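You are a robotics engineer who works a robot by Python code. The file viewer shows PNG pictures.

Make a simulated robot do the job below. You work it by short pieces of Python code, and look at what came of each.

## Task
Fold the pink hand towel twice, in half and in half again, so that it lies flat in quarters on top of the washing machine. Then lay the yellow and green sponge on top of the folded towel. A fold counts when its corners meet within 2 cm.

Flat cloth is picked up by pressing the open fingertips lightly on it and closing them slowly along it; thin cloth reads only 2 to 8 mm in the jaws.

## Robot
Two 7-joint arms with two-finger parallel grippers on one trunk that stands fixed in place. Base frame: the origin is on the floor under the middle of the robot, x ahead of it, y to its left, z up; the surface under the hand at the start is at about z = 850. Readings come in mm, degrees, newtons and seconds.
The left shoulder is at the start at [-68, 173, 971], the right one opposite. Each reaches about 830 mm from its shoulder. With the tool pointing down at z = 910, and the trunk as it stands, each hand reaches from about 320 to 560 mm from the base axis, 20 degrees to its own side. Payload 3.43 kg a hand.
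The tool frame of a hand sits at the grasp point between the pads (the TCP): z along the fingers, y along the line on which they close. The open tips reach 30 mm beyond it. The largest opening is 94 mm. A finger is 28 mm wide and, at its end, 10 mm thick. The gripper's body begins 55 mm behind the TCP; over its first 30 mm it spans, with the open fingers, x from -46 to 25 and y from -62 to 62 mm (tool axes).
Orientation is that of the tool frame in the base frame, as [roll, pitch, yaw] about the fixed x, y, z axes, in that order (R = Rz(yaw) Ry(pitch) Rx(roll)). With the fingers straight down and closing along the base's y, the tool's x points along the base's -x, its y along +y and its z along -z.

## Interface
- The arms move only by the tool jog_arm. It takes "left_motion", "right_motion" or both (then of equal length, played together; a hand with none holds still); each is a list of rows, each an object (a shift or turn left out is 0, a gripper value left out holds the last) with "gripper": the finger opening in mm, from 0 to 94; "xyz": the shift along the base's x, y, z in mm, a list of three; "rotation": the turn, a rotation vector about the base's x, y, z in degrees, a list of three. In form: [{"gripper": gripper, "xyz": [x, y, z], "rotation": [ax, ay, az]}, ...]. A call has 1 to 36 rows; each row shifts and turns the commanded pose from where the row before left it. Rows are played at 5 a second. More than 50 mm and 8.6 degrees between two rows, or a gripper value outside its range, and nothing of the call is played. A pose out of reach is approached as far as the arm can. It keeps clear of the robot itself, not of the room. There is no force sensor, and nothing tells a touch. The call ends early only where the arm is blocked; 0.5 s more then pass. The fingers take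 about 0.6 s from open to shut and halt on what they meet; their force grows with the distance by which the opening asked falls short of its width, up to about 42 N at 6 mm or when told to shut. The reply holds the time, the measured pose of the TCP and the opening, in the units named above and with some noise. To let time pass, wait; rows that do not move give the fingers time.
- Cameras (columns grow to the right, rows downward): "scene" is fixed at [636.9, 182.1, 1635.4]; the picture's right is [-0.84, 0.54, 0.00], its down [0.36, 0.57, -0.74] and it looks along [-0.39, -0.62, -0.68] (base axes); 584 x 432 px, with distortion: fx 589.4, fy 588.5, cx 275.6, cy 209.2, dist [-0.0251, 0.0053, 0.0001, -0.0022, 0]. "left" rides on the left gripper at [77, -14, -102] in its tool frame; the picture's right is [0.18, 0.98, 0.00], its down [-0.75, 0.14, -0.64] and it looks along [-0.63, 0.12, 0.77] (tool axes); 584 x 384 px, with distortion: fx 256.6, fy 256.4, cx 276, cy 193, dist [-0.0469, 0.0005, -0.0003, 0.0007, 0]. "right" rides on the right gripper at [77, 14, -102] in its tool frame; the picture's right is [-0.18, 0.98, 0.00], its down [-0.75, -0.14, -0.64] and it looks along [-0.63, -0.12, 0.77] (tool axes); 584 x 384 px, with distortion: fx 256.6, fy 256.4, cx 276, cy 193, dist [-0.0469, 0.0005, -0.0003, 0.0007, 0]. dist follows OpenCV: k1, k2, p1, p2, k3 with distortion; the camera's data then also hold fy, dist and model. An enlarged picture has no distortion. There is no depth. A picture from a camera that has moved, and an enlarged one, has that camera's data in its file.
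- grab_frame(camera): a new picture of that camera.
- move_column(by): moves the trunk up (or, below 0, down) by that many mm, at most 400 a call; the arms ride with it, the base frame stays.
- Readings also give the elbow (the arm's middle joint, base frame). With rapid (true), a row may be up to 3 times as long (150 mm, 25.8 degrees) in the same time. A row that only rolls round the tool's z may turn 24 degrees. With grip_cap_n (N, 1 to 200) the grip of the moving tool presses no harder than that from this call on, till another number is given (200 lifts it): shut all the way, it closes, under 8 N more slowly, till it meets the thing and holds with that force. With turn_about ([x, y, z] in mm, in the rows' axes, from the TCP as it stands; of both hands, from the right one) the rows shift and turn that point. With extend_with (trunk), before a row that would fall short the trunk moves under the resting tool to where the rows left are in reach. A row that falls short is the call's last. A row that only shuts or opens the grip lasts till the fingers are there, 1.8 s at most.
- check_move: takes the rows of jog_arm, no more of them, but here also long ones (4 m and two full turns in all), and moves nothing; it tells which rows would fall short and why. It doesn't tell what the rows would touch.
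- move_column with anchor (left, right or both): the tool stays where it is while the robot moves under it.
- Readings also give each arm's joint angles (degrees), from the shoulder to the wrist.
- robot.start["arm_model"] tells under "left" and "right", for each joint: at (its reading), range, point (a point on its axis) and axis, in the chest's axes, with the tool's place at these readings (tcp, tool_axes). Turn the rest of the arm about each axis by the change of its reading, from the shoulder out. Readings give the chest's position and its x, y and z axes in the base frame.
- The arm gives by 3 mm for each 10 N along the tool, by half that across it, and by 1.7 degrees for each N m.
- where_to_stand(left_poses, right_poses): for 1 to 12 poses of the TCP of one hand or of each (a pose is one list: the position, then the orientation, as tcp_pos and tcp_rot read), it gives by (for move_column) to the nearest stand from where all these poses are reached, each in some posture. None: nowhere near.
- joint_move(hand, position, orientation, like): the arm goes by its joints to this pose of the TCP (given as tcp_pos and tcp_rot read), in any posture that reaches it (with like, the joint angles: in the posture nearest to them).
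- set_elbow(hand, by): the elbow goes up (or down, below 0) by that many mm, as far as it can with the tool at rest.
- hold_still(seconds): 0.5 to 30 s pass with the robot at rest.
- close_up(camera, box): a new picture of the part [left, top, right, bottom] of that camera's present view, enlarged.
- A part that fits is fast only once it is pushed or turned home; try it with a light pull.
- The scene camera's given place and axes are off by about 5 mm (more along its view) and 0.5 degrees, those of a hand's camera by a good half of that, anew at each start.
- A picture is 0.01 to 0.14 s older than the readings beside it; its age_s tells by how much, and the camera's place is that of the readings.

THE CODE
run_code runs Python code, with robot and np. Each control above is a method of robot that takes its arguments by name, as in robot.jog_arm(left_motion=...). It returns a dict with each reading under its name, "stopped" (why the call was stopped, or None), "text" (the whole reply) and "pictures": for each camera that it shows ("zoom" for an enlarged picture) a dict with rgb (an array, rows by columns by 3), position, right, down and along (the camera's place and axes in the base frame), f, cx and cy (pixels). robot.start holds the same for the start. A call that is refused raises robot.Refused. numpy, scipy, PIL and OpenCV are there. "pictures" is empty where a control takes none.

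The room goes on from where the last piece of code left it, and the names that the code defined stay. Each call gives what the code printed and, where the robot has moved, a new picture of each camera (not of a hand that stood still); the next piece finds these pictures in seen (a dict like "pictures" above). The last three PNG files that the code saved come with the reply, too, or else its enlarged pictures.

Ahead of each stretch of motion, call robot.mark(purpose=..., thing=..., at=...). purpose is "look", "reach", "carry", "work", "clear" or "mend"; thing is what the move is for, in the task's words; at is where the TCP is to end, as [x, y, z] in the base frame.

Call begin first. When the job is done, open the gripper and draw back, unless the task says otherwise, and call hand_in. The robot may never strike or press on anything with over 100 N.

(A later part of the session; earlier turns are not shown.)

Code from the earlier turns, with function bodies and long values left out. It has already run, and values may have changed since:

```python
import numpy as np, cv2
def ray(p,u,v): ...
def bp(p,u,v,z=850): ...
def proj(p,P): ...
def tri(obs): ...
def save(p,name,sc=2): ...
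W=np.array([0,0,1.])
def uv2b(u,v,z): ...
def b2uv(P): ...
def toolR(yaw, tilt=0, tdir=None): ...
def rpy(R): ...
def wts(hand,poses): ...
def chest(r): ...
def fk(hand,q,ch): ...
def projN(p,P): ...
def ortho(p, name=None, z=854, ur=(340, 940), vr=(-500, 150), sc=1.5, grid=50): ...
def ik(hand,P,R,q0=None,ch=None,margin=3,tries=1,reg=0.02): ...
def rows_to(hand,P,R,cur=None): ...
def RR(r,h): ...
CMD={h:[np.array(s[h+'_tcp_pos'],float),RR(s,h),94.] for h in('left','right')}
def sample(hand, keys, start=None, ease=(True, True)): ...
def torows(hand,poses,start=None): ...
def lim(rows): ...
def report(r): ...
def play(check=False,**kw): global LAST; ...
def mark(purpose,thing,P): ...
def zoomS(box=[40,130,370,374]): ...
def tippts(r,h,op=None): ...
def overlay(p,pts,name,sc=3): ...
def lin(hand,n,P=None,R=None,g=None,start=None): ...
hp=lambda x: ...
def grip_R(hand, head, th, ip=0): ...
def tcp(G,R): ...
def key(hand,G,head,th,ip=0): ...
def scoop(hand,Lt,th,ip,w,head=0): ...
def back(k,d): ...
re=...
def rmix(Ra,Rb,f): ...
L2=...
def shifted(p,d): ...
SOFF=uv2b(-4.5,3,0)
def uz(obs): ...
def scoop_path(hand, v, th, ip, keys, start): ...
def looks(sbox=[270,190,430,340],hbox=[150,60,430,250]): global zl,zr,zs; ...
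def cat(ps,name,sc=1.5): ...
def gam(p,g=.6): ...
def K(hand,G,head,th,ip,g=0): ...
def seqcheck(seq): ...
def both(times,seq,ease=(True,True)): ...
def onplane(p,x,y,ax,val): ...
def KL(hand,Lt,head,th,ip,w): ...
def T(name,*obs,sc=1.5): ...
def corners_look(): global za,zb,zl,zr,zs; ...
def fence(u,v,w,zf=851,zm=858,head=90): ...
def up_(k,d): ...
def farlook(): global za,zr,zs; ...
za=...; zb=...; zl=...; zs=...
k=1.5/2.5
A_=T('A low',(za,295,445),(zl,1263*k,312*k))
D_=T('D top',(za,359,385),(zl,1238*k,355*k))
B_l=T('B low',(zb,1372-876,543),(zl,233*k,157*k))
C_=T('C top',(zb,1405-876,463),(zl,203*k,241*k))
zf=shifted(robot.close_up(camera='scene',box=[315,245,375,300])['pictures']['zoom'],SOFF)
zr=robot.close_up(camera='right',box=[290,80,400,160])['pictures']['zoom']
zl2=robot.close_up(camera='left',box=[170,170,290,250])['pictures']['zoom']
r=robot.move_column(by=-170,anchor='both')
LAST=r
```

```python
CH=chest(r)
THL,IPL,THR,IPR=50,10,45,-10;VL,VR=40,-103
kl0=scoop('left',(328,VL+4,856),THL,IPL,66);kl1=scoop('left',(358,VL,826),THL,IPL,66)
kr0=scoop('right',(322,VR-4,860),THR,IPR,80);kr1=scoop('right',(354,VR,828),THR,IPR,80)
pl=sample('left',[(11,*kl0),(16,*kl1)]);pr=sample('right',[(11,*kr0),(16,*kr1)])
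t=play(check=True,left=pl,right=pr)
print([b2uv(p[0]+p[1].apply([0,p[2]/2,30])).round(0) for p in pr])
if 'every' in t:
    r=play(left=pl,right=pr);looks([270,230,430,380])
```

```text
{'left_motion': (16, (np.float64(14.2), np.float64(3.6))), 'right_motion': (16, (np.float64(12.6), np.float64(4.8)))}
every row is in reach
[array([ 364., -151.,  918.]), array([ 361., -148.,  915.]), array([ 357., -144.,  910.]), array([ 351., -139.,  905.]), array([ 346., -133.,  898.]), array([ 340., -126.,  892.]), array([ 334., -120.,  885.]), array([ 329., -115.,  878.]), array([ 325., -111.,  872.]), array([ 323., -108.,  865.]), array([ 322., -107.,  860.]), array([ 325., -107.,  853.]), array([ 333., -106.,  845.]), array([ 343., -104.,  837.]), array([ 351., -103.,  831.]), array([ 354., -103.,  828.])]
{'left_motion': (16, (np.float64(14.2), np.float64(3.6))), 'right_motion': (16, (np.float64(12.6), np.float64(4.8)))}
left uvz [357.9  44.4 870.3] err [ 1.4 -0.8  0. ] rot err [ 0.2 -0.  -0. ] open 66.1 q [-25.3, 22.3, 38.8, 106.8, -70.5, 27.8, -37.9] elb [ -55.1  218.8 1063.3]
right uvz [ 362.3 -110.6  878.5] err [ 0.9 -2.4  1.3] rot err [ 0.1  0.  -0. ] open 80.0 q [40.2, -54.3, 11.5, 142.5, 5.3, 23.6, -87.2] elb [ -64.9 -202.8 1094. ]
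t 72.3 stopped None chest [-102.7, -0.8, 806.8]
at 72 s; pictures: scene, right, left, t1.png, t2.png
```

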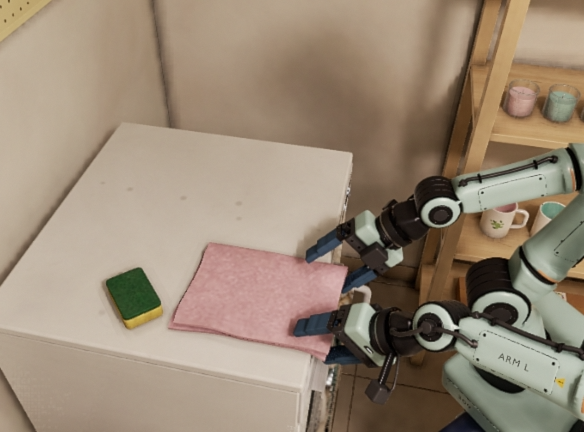

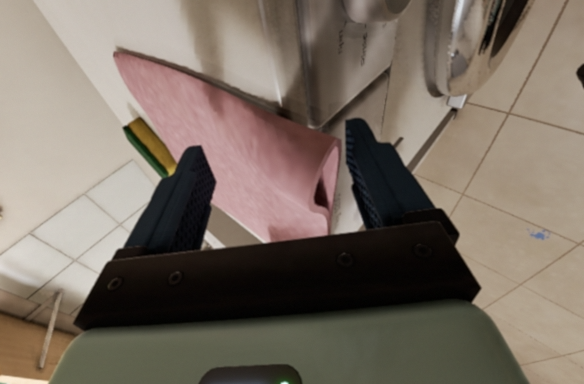

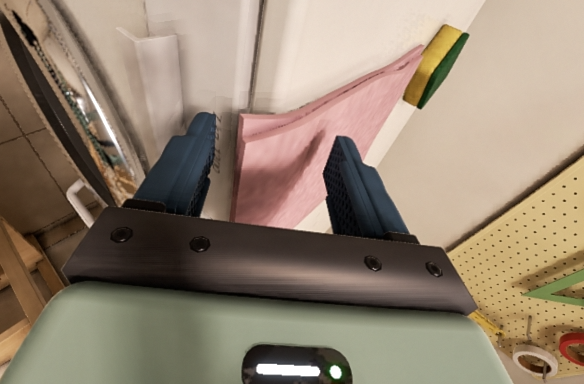

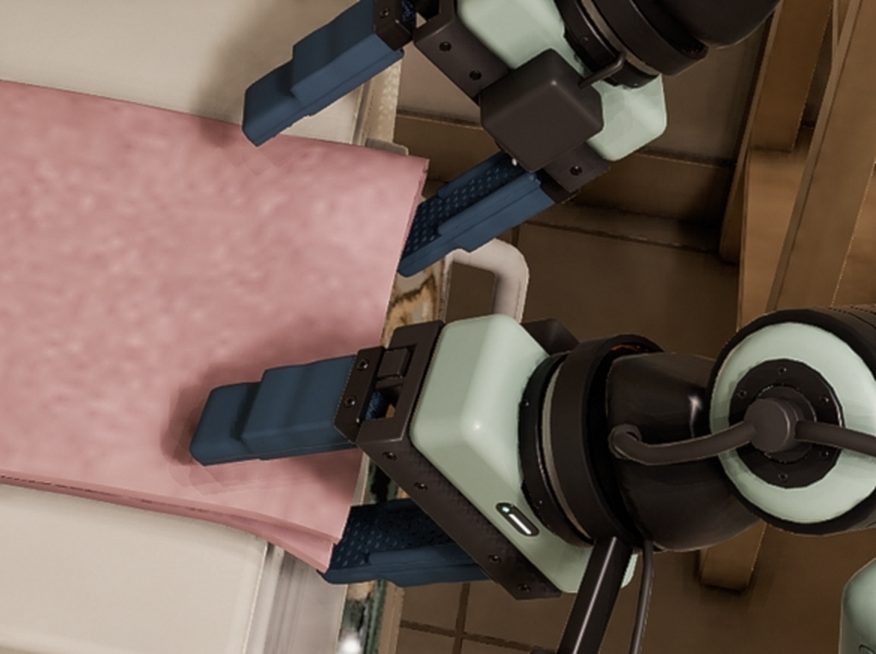

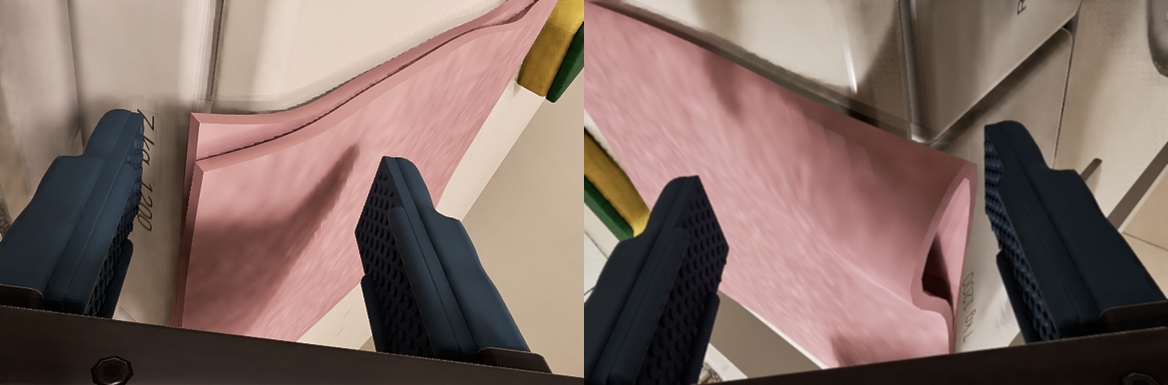

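```python
B_l=T('B low',(zs,333,566),(zl,199*1.5,122*1.5));C_=T('C top',(zs,337,538),(zl,203*1.5,172*1.5))
F_=T('fold',(zs,428,160),(zr,(976-584)*1.5,165*1.5))
for h,P in(('left',B_l),('left',C_),('right',F_)):
    print(h,'in tool',RR(r,h).inv().apply(uv2b(*P)-np.array(r[h+'_tcp_pos'])))
print('lower-layer edge',[onplane(zr,x-584,y,1,vv) for x,y,vv in((975,195,-110),(968,240,-90),(962,290,-60))])
print('top-layer edge',[onplane(zr,x-584,y,1,vv) for x,y,vv in((945,200,-110),(920,260,-90))])
```

```text
B low [353.5  66.7 848.3] [2. 2.]
C top [353.7  55.  850.8] [0.8 0.8]
fold [ 343.5 -129.3  854.2] [1.7 1.7]
left in tool [ 23.7 -19.7   6.8]
left in tool [ 12.1 -17.7   7.4]
right in tool [19.1 30.5  0.5]
lower-layer edge [array([ 348., -110.,  845.]), array([350.7, -90. , 844.2]), array([354.7, -60. , 842.1])]
top-layer edge [array([ 353.5, -110. ,  850.6]), array([357.7, -90. , 858.3])]
at 72 s; pictures: none, as the robot has not moved
```

```python
pl=scoop_path('left',VL+1,THL,IPL,[(3,366,824,62),(6,367,836,52),(9,369.5,848,36),(12,373,857,19),(15,374,859,0)],(0,358,826,66))
pr=scoop_path('right',VR,THR,IPR,[(3,361,829,76),(6,364,839,64),(9,367,849,46),(12,371,857,24),(15,373,859,0)],(0,354,828,80))
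pl+=[pl[-1]];pr+=[pr[-1]]
t=play(check=True,left=pl,right=pr)
if 'every' in t:
    mark('reach','pink hand towel',pr[-1][0])
    r=play(left=pl,right=pr);looks([280,235,400,375],[200,80,360,240])
    Z6=shifted(robot.close_up(camera='scene',box=[140,220,370,375])['pictures']['zoom'],SOFF);ortho(Z6,'t3.png',z=857,ur=(320,650),vr=(-180,90),sc=3,grid=20)
```

```text
{'left_motion': (16, (np.float64(3.7), np.float64(0.0))), 'right_motion': (16, (np.float64(3.6), np.float64(0.0)))}
every row is in reach
{'left_motion': (16, (np.float64(3.7), np.float64(0.0))), 'right_motion': (16, (np.float64(3.6), np.float64(0.0)))}
left uvz [352.   45.4 878.3] err [ 0.6 -0.8  0.3] rot err [ 0.2 -0.  -0. ] open 7.9 q [-24.3, 20.9, 40.0, 107.1, -67.9, 28.2, -40.1] elb [ -65.2  218.5 1064.2]
right uvz [ 352.8 -110.2  880.1] err [ 0.7 -2.   0.2] rot err [-0.2 -0.5 -0.1] open 8.3 q [39.9, -56.6, 12.0, 143.3, 5.0, 24.6, -86.2] elb [ -81.7 -205.4 1087.2]
t 75.9 stopped None chest [-102.8, -0.8, 806.8]
at 76 s; pictures: scene, right, left, t1.png, t2.png, t3.png
```

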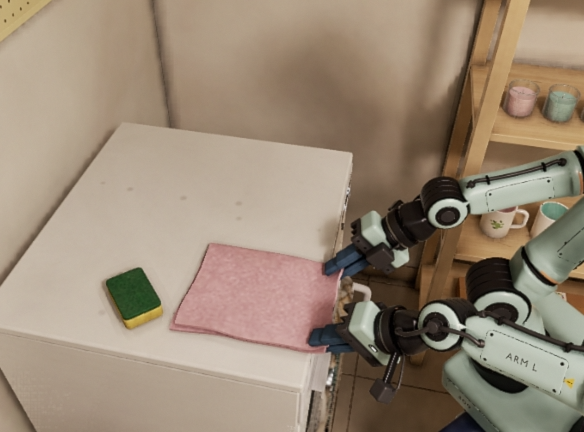

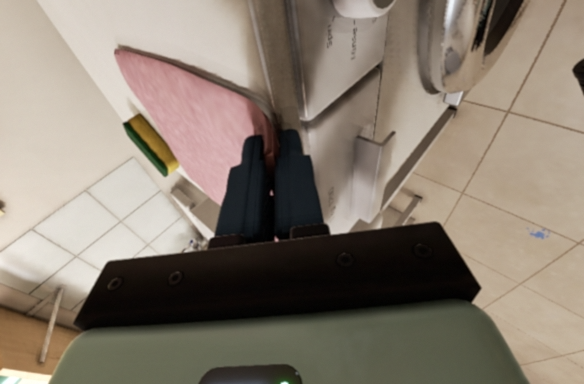

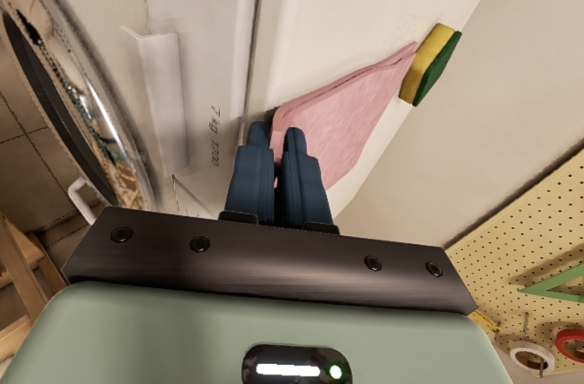

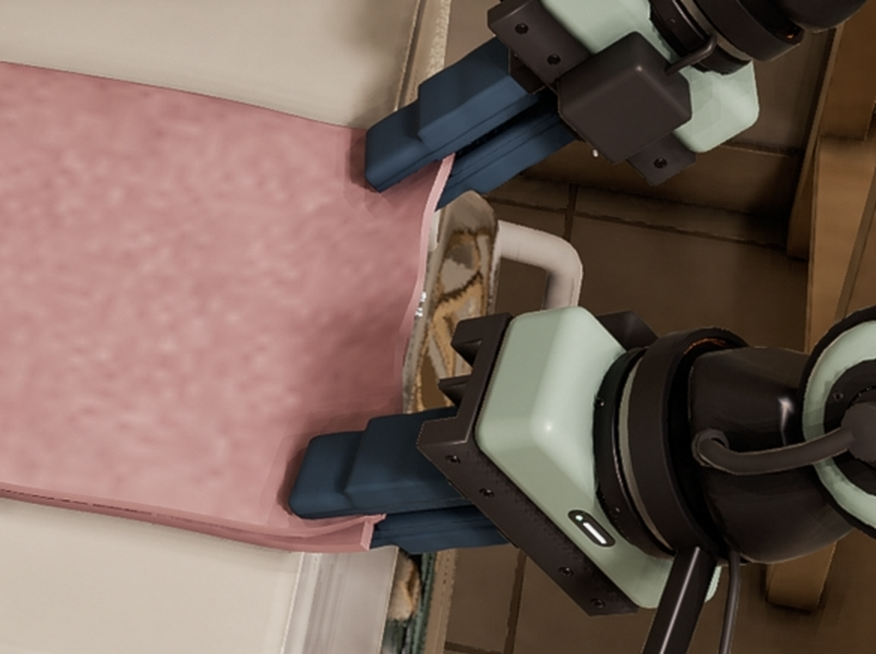

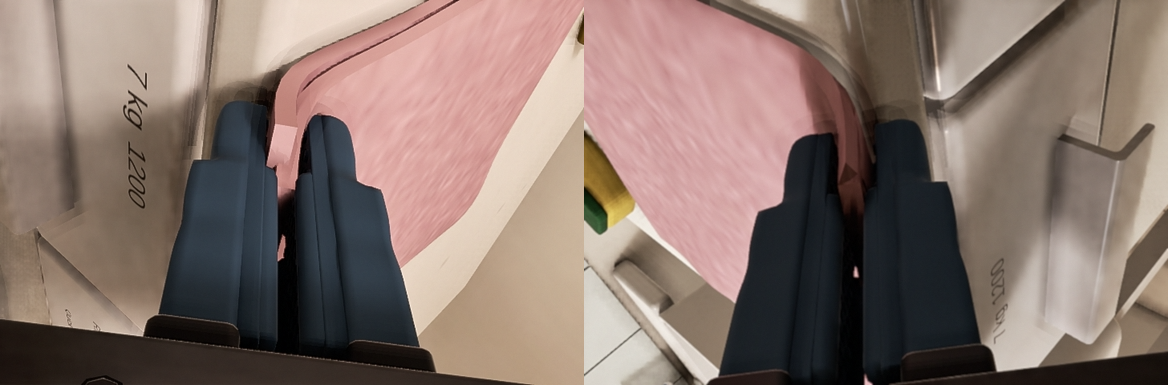

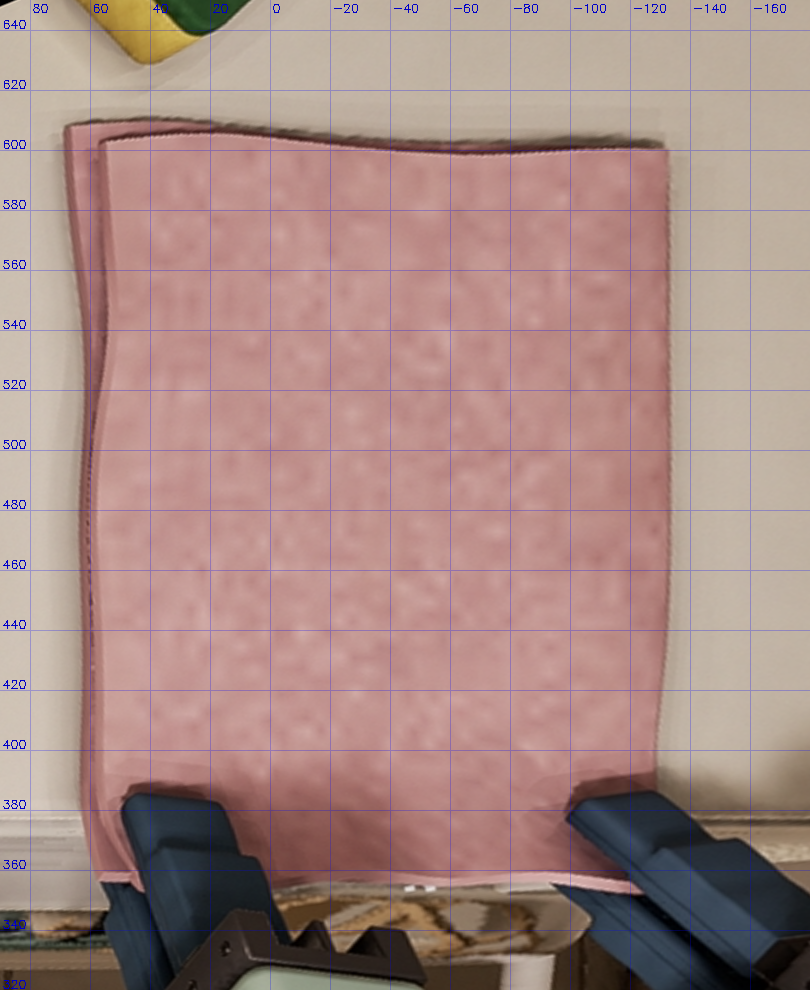

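```python
r0=LAST
mark('work','pink hand towel',CMD['right'][0]+W*170)
r=robot.move_column(by=170);LAST=r;print(r['text'])
for h in('left','right'): CMD[h][0]=CMD[h][0]+W*170
report(r);CH=chest(r)
looks([180,120,430,380],[0,0,584,384])
```

```text
time_s: 78.7
left_tcp_pos: [279.9, -215.9, 1046.2]
left_tcp_rot: [129.3, 6.3, 37.4]
left_opening: 7.9
left_joint angles: [-30.8, 20.8, 29.6, 108.6, -62.6, 22.9, -41.8]
left_elbow: [91.6, 190.3, 1253.0]
right_tcp_pos: [169.4, -326.6, 1050.1]
right_tcp_rot: [-134.5, 7.0, -127.9]
right_opening: 8.2
right_joint angles: [27.7, -52.4, 10.2, 144.0, -23.6, 27.5, -58.4]
right_elbow: [-230.3, -143.0, 1248.3]
trunk travel left (down, up): [-250.0, 85.0]
chest position: [-97.0, 0.2, 975.4]
chest axes: [[0.9866, 0.0, -0.1634], [0.0, 1.0, 0.0], [0.1634, 0.0, 0.9866]]
left uvz [ 350.6   45.3 1046.2] err [-0.8 -1.  -1.8] rot err [-0.1 -0.2  0.1] open 7.9 q [-30.8, 20.8, 29.6, 108.6, -62.6, 22.9, -41.8] elb [ -69.8  199.3 1253. ]
right uvz [ 350.7 -111.2 1050.1] err [-1.4 -2.9  0.2] rot err [-0.1 -0.  -0. ] open 8.2 q [27.7, -52.4, 10.2, 144.0, -23.6, 27.5, -58.4] elb [ -61.7 -264.  1248.3]
t 78.7 stopped None chest [-97.0, 0.2, 975.4]
at 79 s; pictures: scene, right, left, t1.png, t2.png
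```

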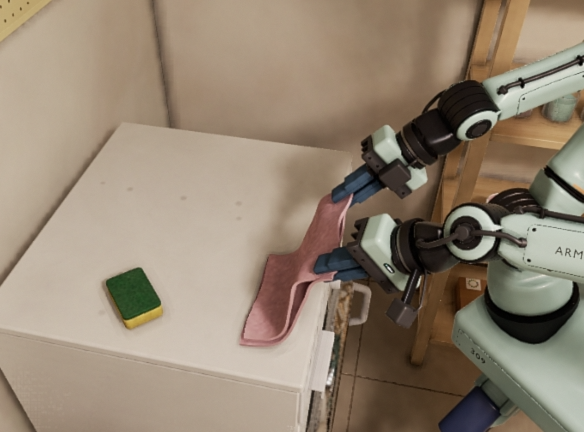

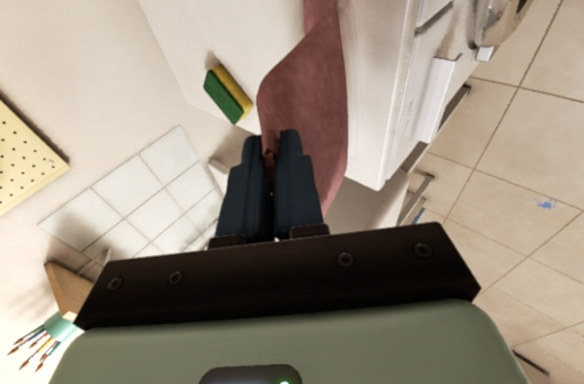

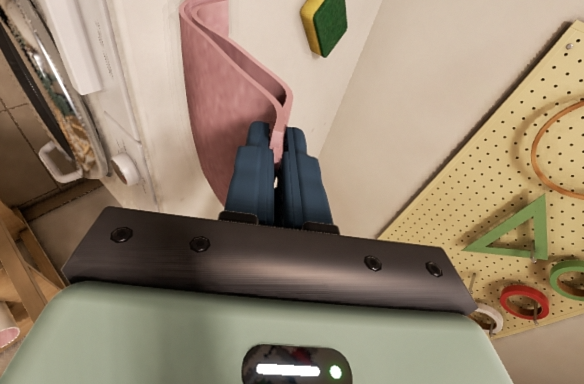

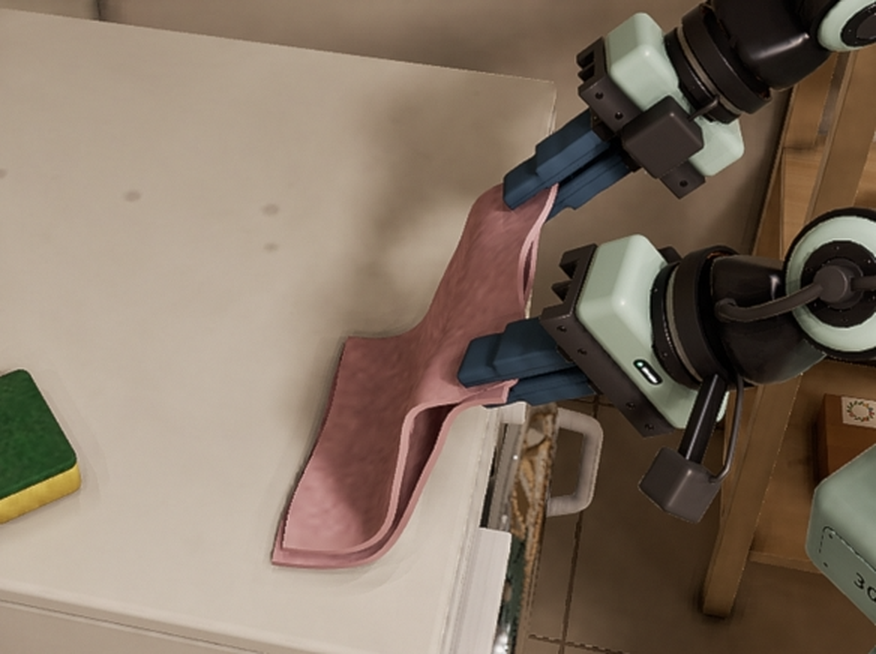

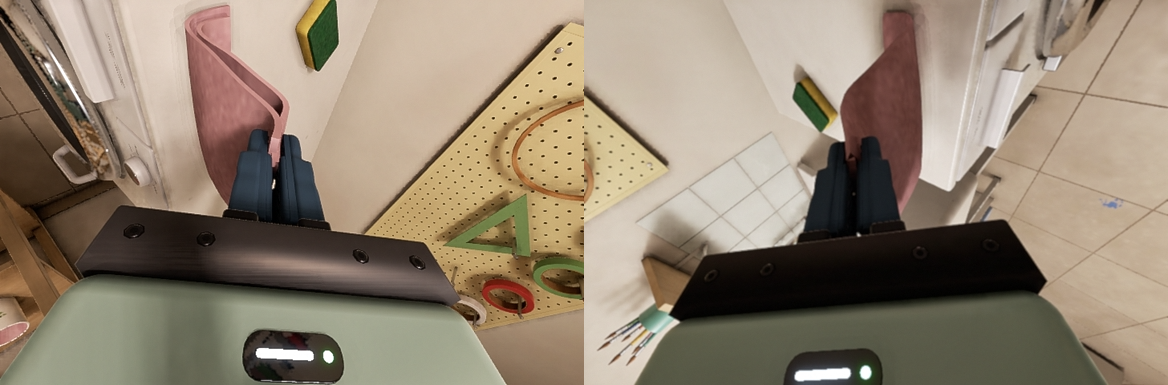

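```python
up2=[(((390,45,1085),10,35,16),((415,-99,1080),10,35,-6)),
     (((404,45,1112),40,22,22),((498,-67,1107),40,28,-2)),
     (((420,45,1114),90,8,28),((566,45,1109),90,15,3))]
lay3=[(((420,0,1045),90,-10,24),((566,-3,1042),90,5,2)),
      (((420,-70,962),90,-30,18),((566,-75,960),90,-15,0)),
      (((420,-25,915),90,-40,14),((566,-28,915),90,-28,0)),
      (((420,18,878),90,-50,12),((566,12,878),90,-40,0))]
seqcheck(up2+lay3)
```

```text
[-31  30  39  81 -41  54 -57] 0 [ 20 -39   5 121 -19  48 -72] 0
[-44  37  31  61 -43  72 -30] 0 [   9  -17   -8   91   -8   65 -110] 0
[-56  45  19  47 -46  81  19] 0 [  10   27   -1   23   -6  105 -152] 0
[-48  44  25  60 -34  69  26] 0 [  12   18   -3   51  -12   92 -155] 0
[-38  51  33  69 -23  54  26] 0 [  11   20   -8   66  -27   86 -153] 0
[-25  57  39  70 -17  53  14] 0 [   3   32  -11   60  -35   91 -144] 0
[-14  64  45  67 -12  57   3] 0 [  -1   48  -14   45  -40  100 -141] 0
{'left_motion': (7, (np.float64(104.6), np.float64(50.6))), 'right_motion': (7, (np.float64(137.5), np.float64(50.0)))}
every row is in reach
at 79 s; pictures: scene
```

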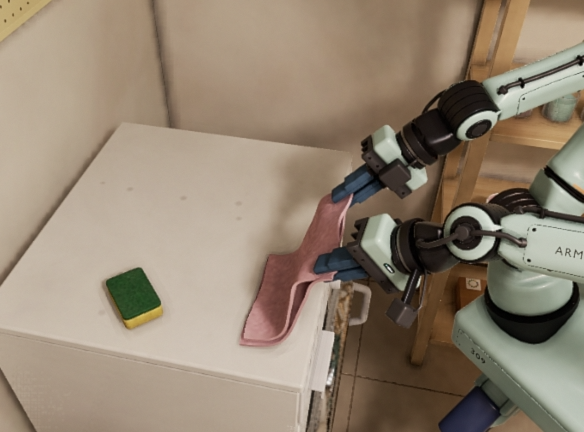

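```python
up2=[(((390,45,1085),10,35,16),((415,-99,1080),10,35,-6)),
     (((404,42,1112),40,25,21),((498,-70,1107),40,28,-1)),
     (((420,32,1114),90,15,26),((566,30,1109),90,22,6))]
pp=both([6,13,24],up2)
t=play(check=True,**pp)
if 'every' in t:
    mark('work','pink hand towel',pp['right'][-1][0])
    r=play(**pp);looks([120,120,380,380],[0,0,584,384])
```

```text
{'left_motion': (24, (np.float64(14.6), np.float64(6.0))), 'right_motion': (24, (np.float64(15.8), np.float64(5.8)))}
every row is in reach
{'left_motion': (24, (np.float64(14.6), np.float64(6.0))), 'right_motion': (24, (np.float64(15.8), np.float64(5.8)))}
left uvz [ 408.1   23.7 1138. ] err [ 1.2 -1.3 -2. ] rot err [ 0.3 -0.1  0. ] open 7.6 q [-62.6, 50.2, 14.6, 39.5, -49.7, 87.2, 16.2] elb [  59.1   67.9 1199.2]
right uvz [ 562.    16.8 1137.3] err [-0.9 -2.   0.6] rot err [ 0.2 -0.   0.1] open 7.8 q [1.5, 14.8, -21.5, 47.1, 9.3, 89.3, -158.5] elb [ 269.  -140.4 1228.6]
t 84.2 stopped None chest [-96.6, 0.2, 975.5]
at 85 s; pictures: scene, right, left, t1.png, t2.png
```

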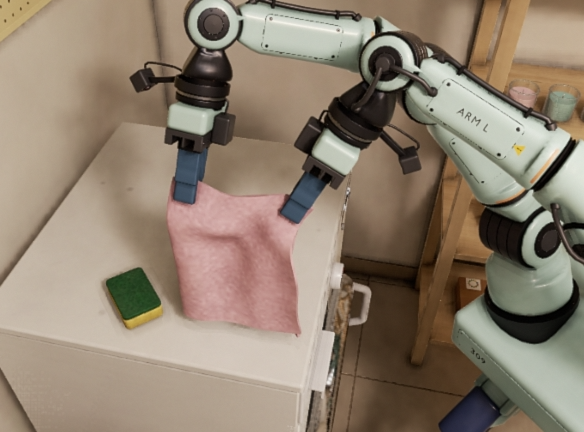

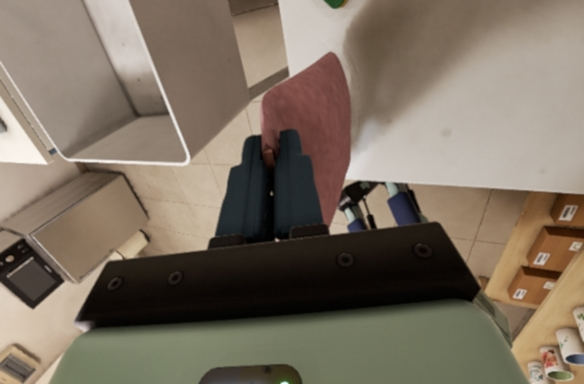

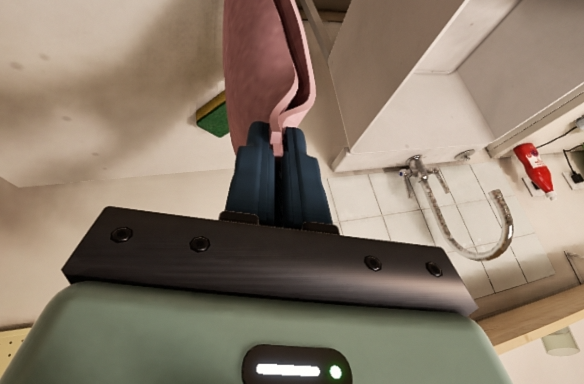

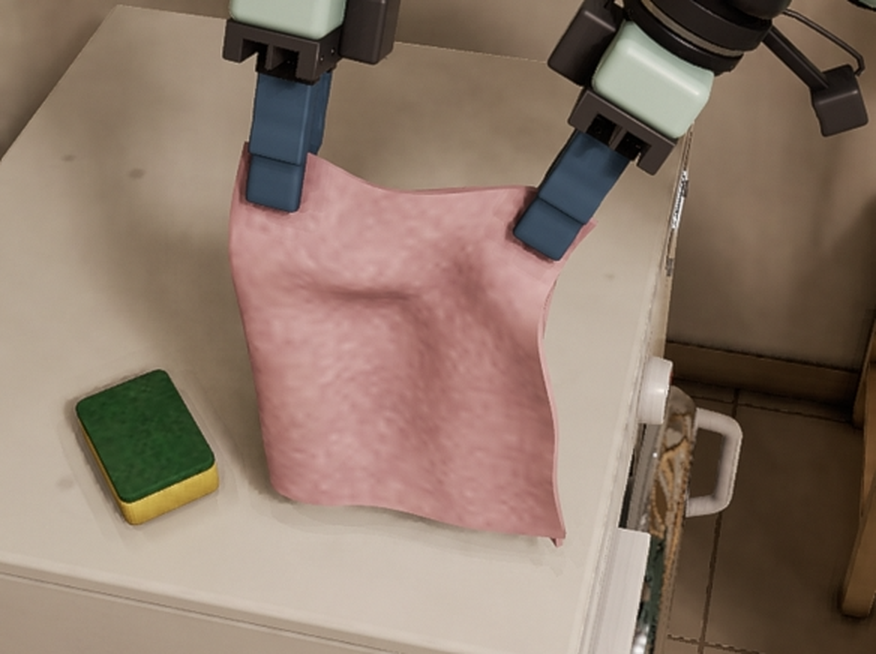

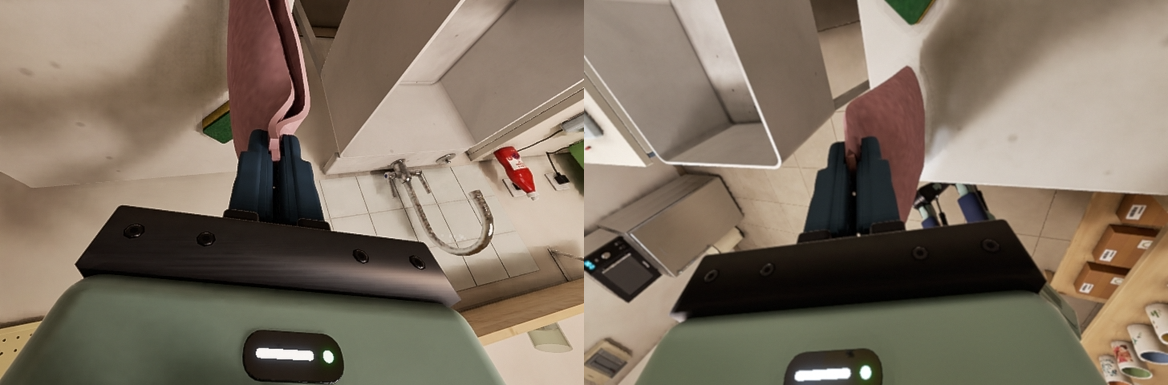

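```python
RF=robot.grab_frame(camera='right')['pictures']['right']
T('fold bottom',(zs,278,493),(RF,334*1.5,53*1.5))
for v in(20,30,40): print('free corner',onplane(zs,564/1.5,541/1.5,1,v))
def intool(p,x,y,h,yt=0):
    o,d=ray(p,x,y);R=RR(LAST,h);P=np.array(LAST[h+'_tcp_pos']);o=R.inv().apply(o-P);d=R.inv().apply(d);return o+d*(yt-o[1])/d[1]
za=shifted(robot.close_up(camera='scene',box=[150,160,230,230])['pictures']['zoom'],SOFF)
zb=shifted(robot.close_up(camera='scene',box=[260,175,340,245])['pictures']['zoom'],SOFF)
zc=shifted(robot.close_up(camera='scene',box=[260,295,320,350])['pictures']['zoom'],SOFF)
cat([za,zb],'t1.png');save(zc,'t2.png',1.5)
for nm,x,y,h in(('R outer',245,143,'right'),('R inner',311,153,'right'),('L outer',595,224,'left'),('L inner',535,187,'left')):
    print(nm,intool(zs,x/1.5,y/1.5,h))
```

```text
fold bottom [584.1  45.7 868.9] [0.2 0.2]
free corner [401.8  20.  837.7]
free corner [400.3  30.  851.9]
free corner [398.8  40.  866.1]
R outer [21.6  0.   3.8]
R inner [-15.    0.    0.2]
L outer [20.   0.   5.8]
L inner [-16.2   0.    5.6]
at 85 s; pictures: t1.png, t2.png
```

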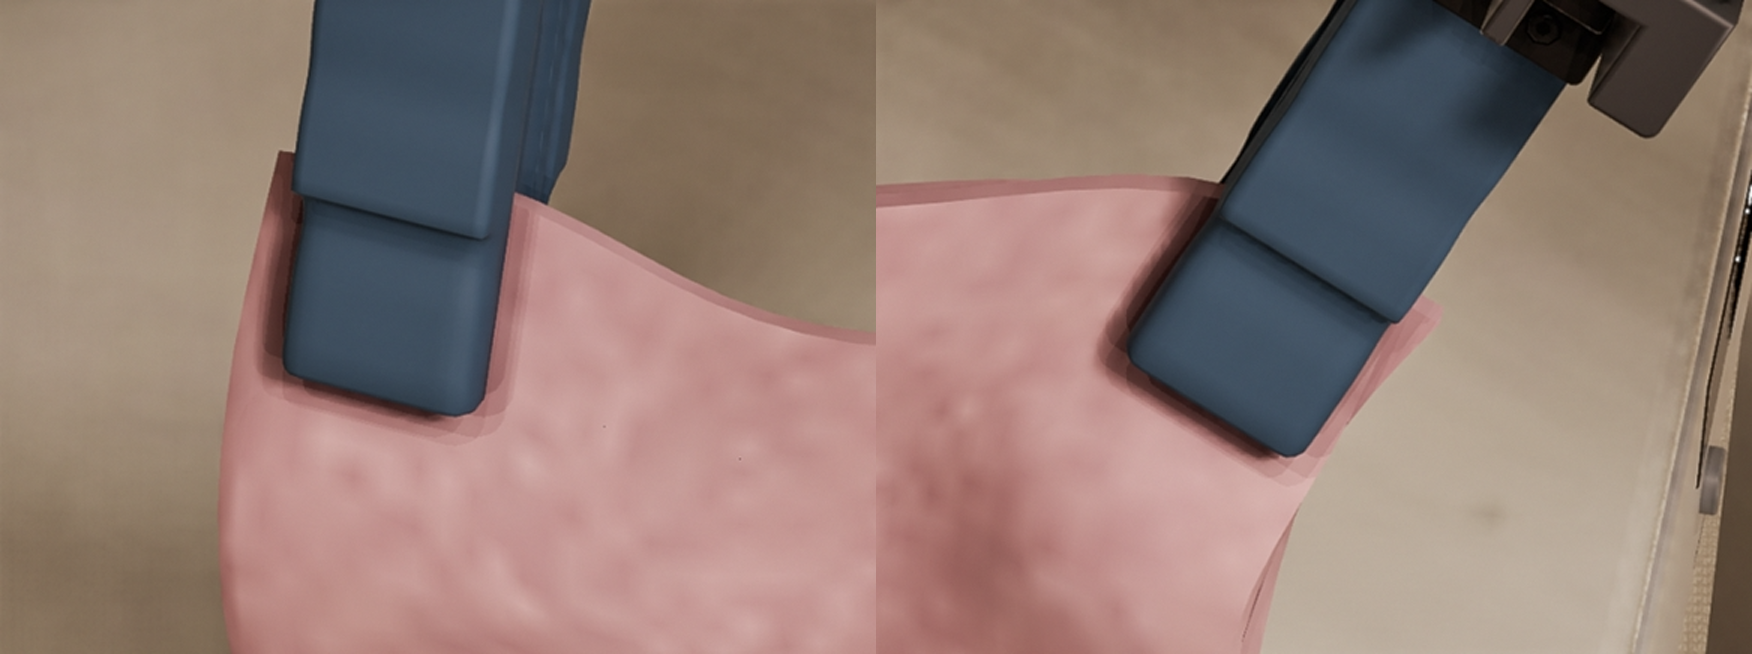

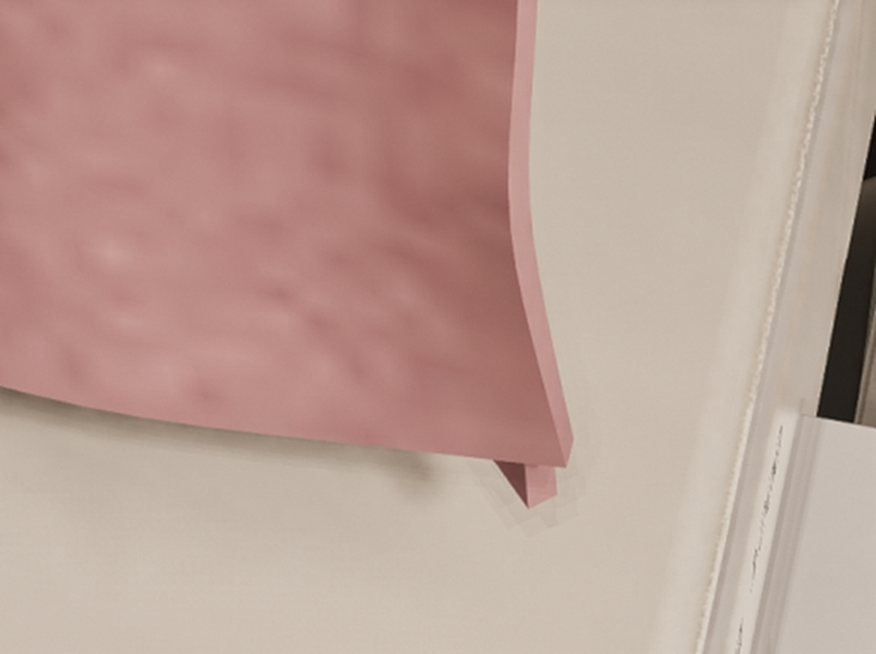

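```python
lay3=[(((421,16,1088),90,12,25),((566,13,1086),90,20,5)),
      (((421,-24,1046),90,4,22),((566,-27,1045),90,12,3)),
      (((421,-64,988),90,-12,18),((566,-66,987),90,-4,0))]
pp=both([5,10,17],lay3)
t=play(check=True,**pp)
if 'every' in t:
    mark('work','pink hand towel',pp['right'][-1][0])
    r=play(**pp);looks([140,170,360,370],[0,0,584,384]);ortho(zs,'t3.png',z=858,ur=(360,660),vr=(-150,100),sc=3,grid=20)
```

```text
{'left_motion': (17, (np.float64(12.5), np.float64(3.1))), 'right_motion': (17, (np.float64(12.3), np.float64(3.1)))}
every row is in reach
{'left_motion': (17, (np.float64(12.5), np.float64(3.1))), 'right_motion': (17, (np.float64(12.3), np.float64(3.1)))}
left uvz [ 411.7  -59.  1015.5] err [-0.1 -0.9 -0.4] rot err [ 0.1 -0.2  0.3] open 7.5 q [-52.1, 52.4, 23.1, 57.7, -32.4, 68.0, 29.7] elb [  74.   103.2 1179.8]
right uvz [ 566.   -66.1 1016.8] err [ 0.  -2.2 -0.1] rot err [-0.  -0.1 -0.1] open 7.8 q [2.0, 17.0, -25.8, 63.6, -9.8, 84.6, -162.1] elb [ 278.2 -140.1 1218.1]
t 88.8 stopped None chest [-96.6, 0.2, 975.5]
at 90 s; pictures: scene, right, left, t1.png, t2.png, t3.png
```

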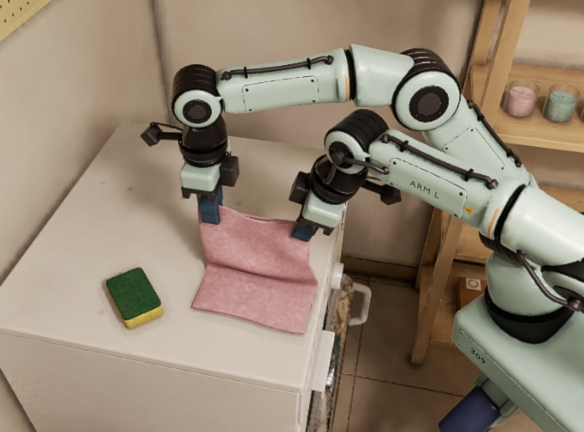

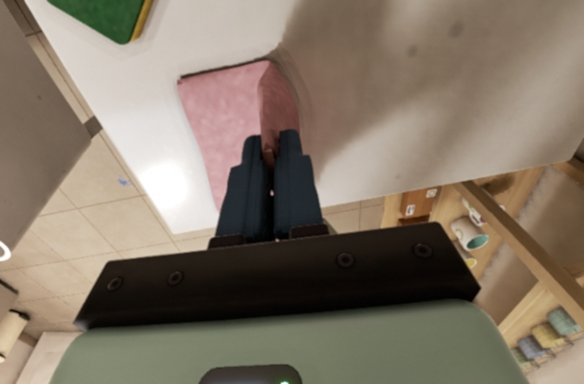

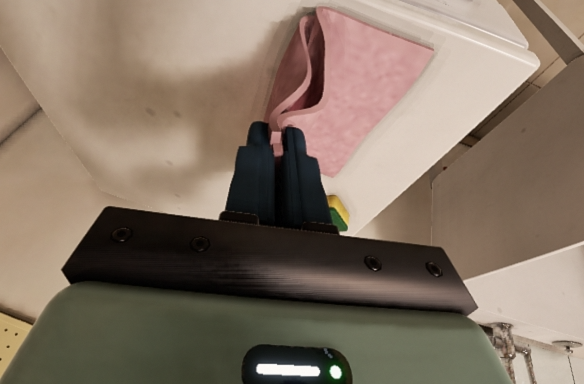

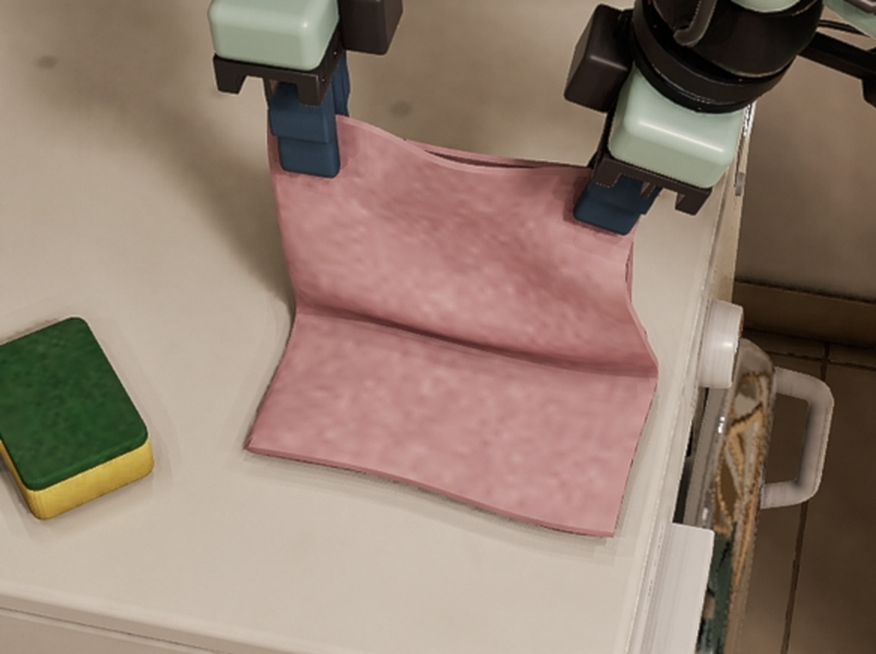

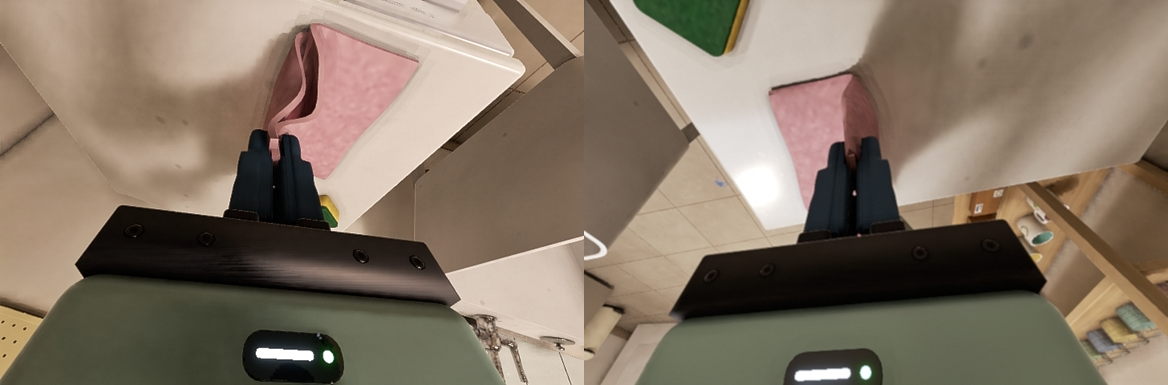

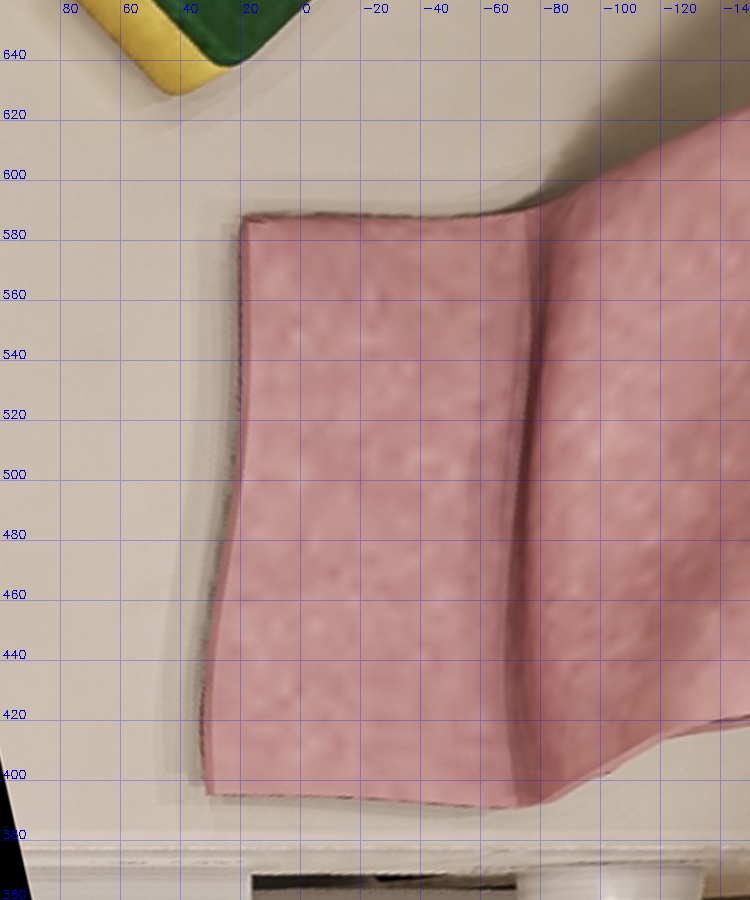

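```python
zc=shifted(robot.close_up(camera='scene',box=[270,300,330,350])['pictures']['zoom'],SOFF)
zl=robot.close_up(camera='left',box=[380,10,470,80])['pictures']['zoom']
zl2=robot.close_up(camera='left',box=[260,0,450,130])['pictures']['zoom']
zr=robot.close_up(camera='right',box=[160,40,310,140])['pictures']['zoom']
cat([zc,zl],'t1.png');cat([zl2,gam(zr,.8)],'t2.png')
```

```text
at 90 s; pictures: t1.png, t2.png
```

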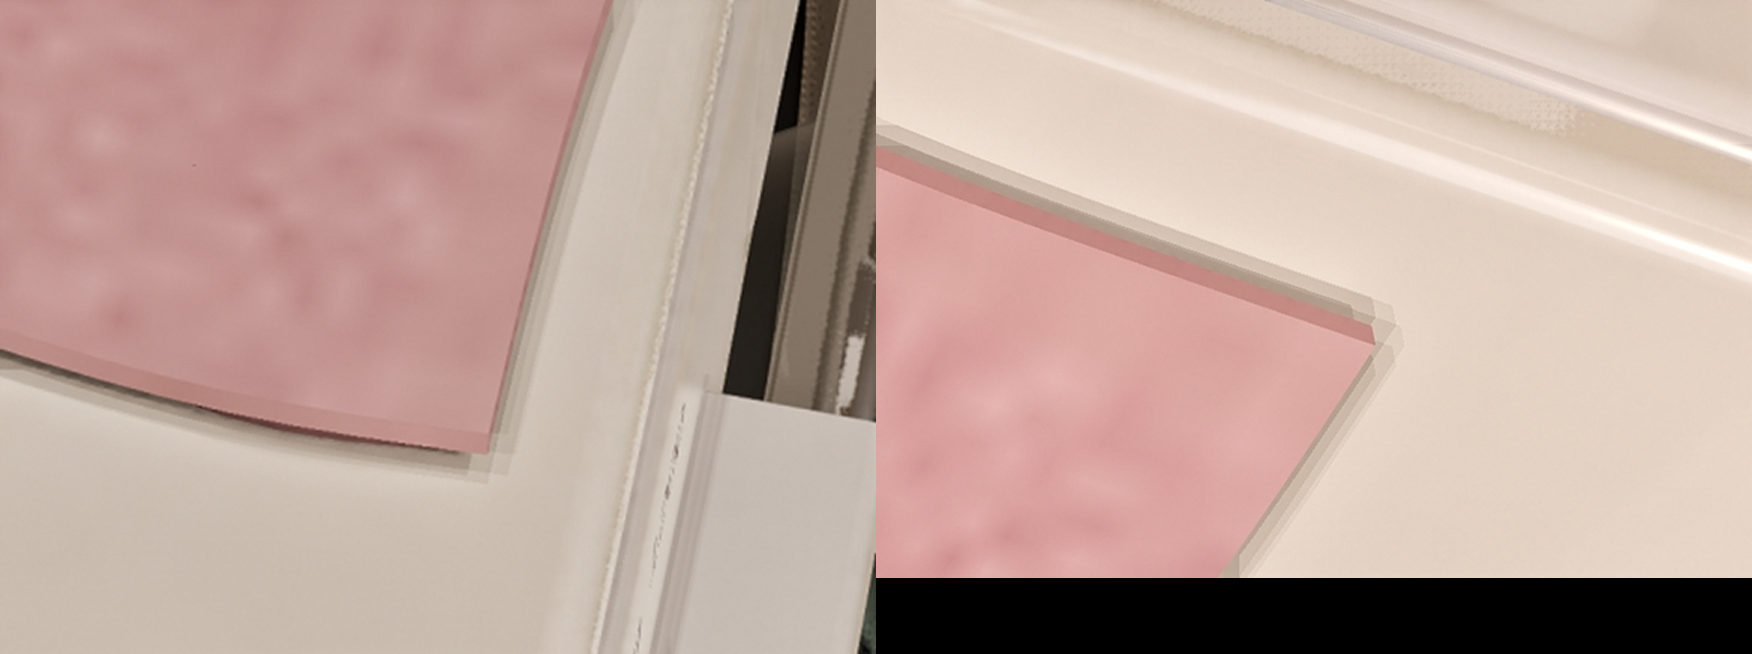

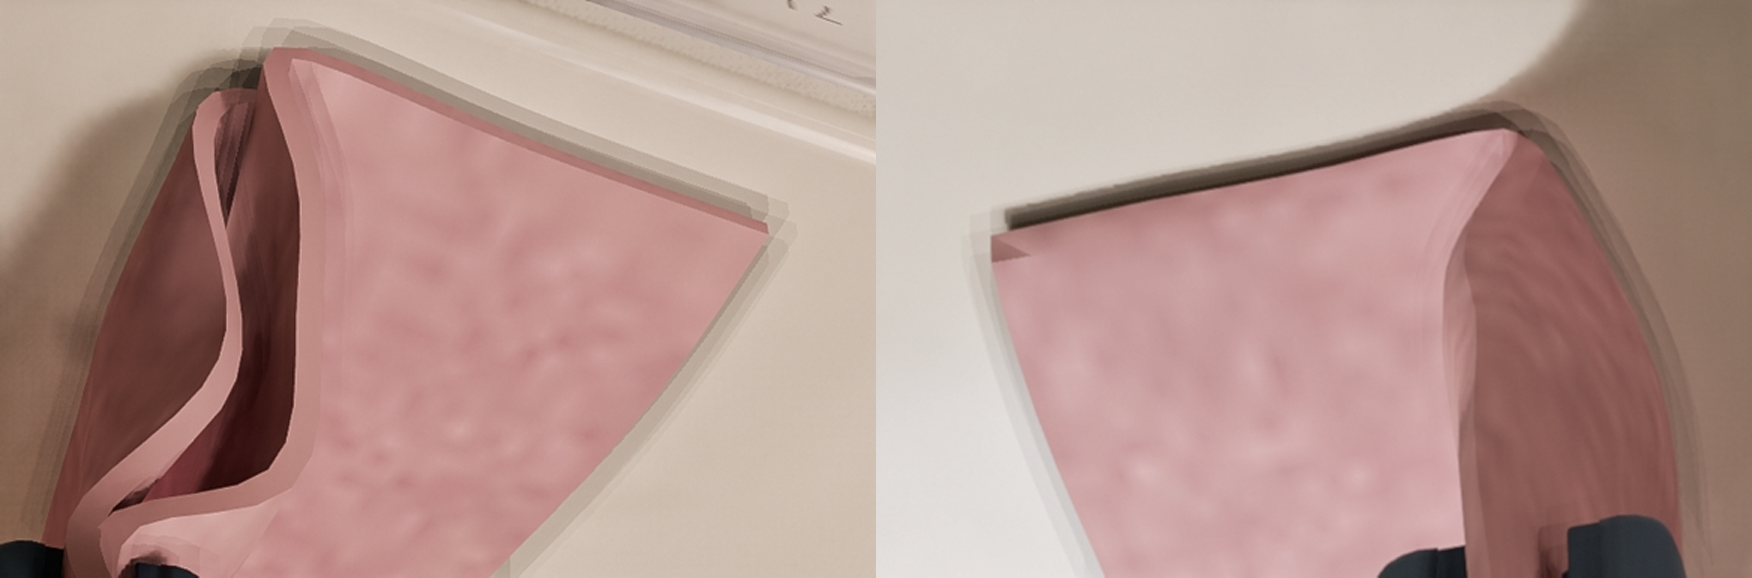

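```python
T('D',(zc,490,435),(zl,1375-876,345))
T('fold corner',(zs,250,443),(zr,992-876,238))
print('T crease edge',[onplane(zl2,280/1.5,50/1.5,2,zz) for zz in(858,862,868)])
print('L crease edge',[onplane(zl2,x/1.5,y/1.5,2,zz) for x,y,zz in((250,92,853),(215,93,853),(197,110,858),(197,110,864))])
print('L edge under T',[onplane(zc,x/1.5,y/1.5,2,850.5) for x,y in((205,410),(260,428),(330,440),(400,448),(465,454))])
print('T edge',[onplane(zc,x/1.5,y/1.5,2,860) for x,y in((0,330),(200,385),(330,412),(490,435))])
zc2=shifted(robot.close_up(camera='scene',box=[283,318,313,342])['pictures']['zoom'],SOFF)
save(gam(zc2,.7),'t1.png',2)
```

```text
D [393.6  28.6 856.3] [1.4 1.4]
fold corner [588.   16.1 857.4] [2.8 2.8]
T crease edge [array([388.5, -70.5, 858. ]), array([387. , -70.3, 862. ]), array([384.9, -70. , 868. ])]
L crease edge [array([398.5, -74.1, 853. ]), array([400.5, -80.8, 853. ]), array([402.3, -83. , 858. ]), array([399.8, -82.4, 864. ])]
L edge under T [array([430.6,  27.9, 850.5]), array([423.4,  29. , 850.5]), array([414.6,  28.9, 850.5]), array([406. ,  28.2, 850.5]), array([398. ,  27.3, 850.5])]
T edge [array([456.4,  28.5, 860. ]), array([430.6,  31.1, 860. ]), array([414.3,  31.6, 860. ]), array([394.6,  30.6, 860. ])]
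at 90 s; pictures: t1.png
```

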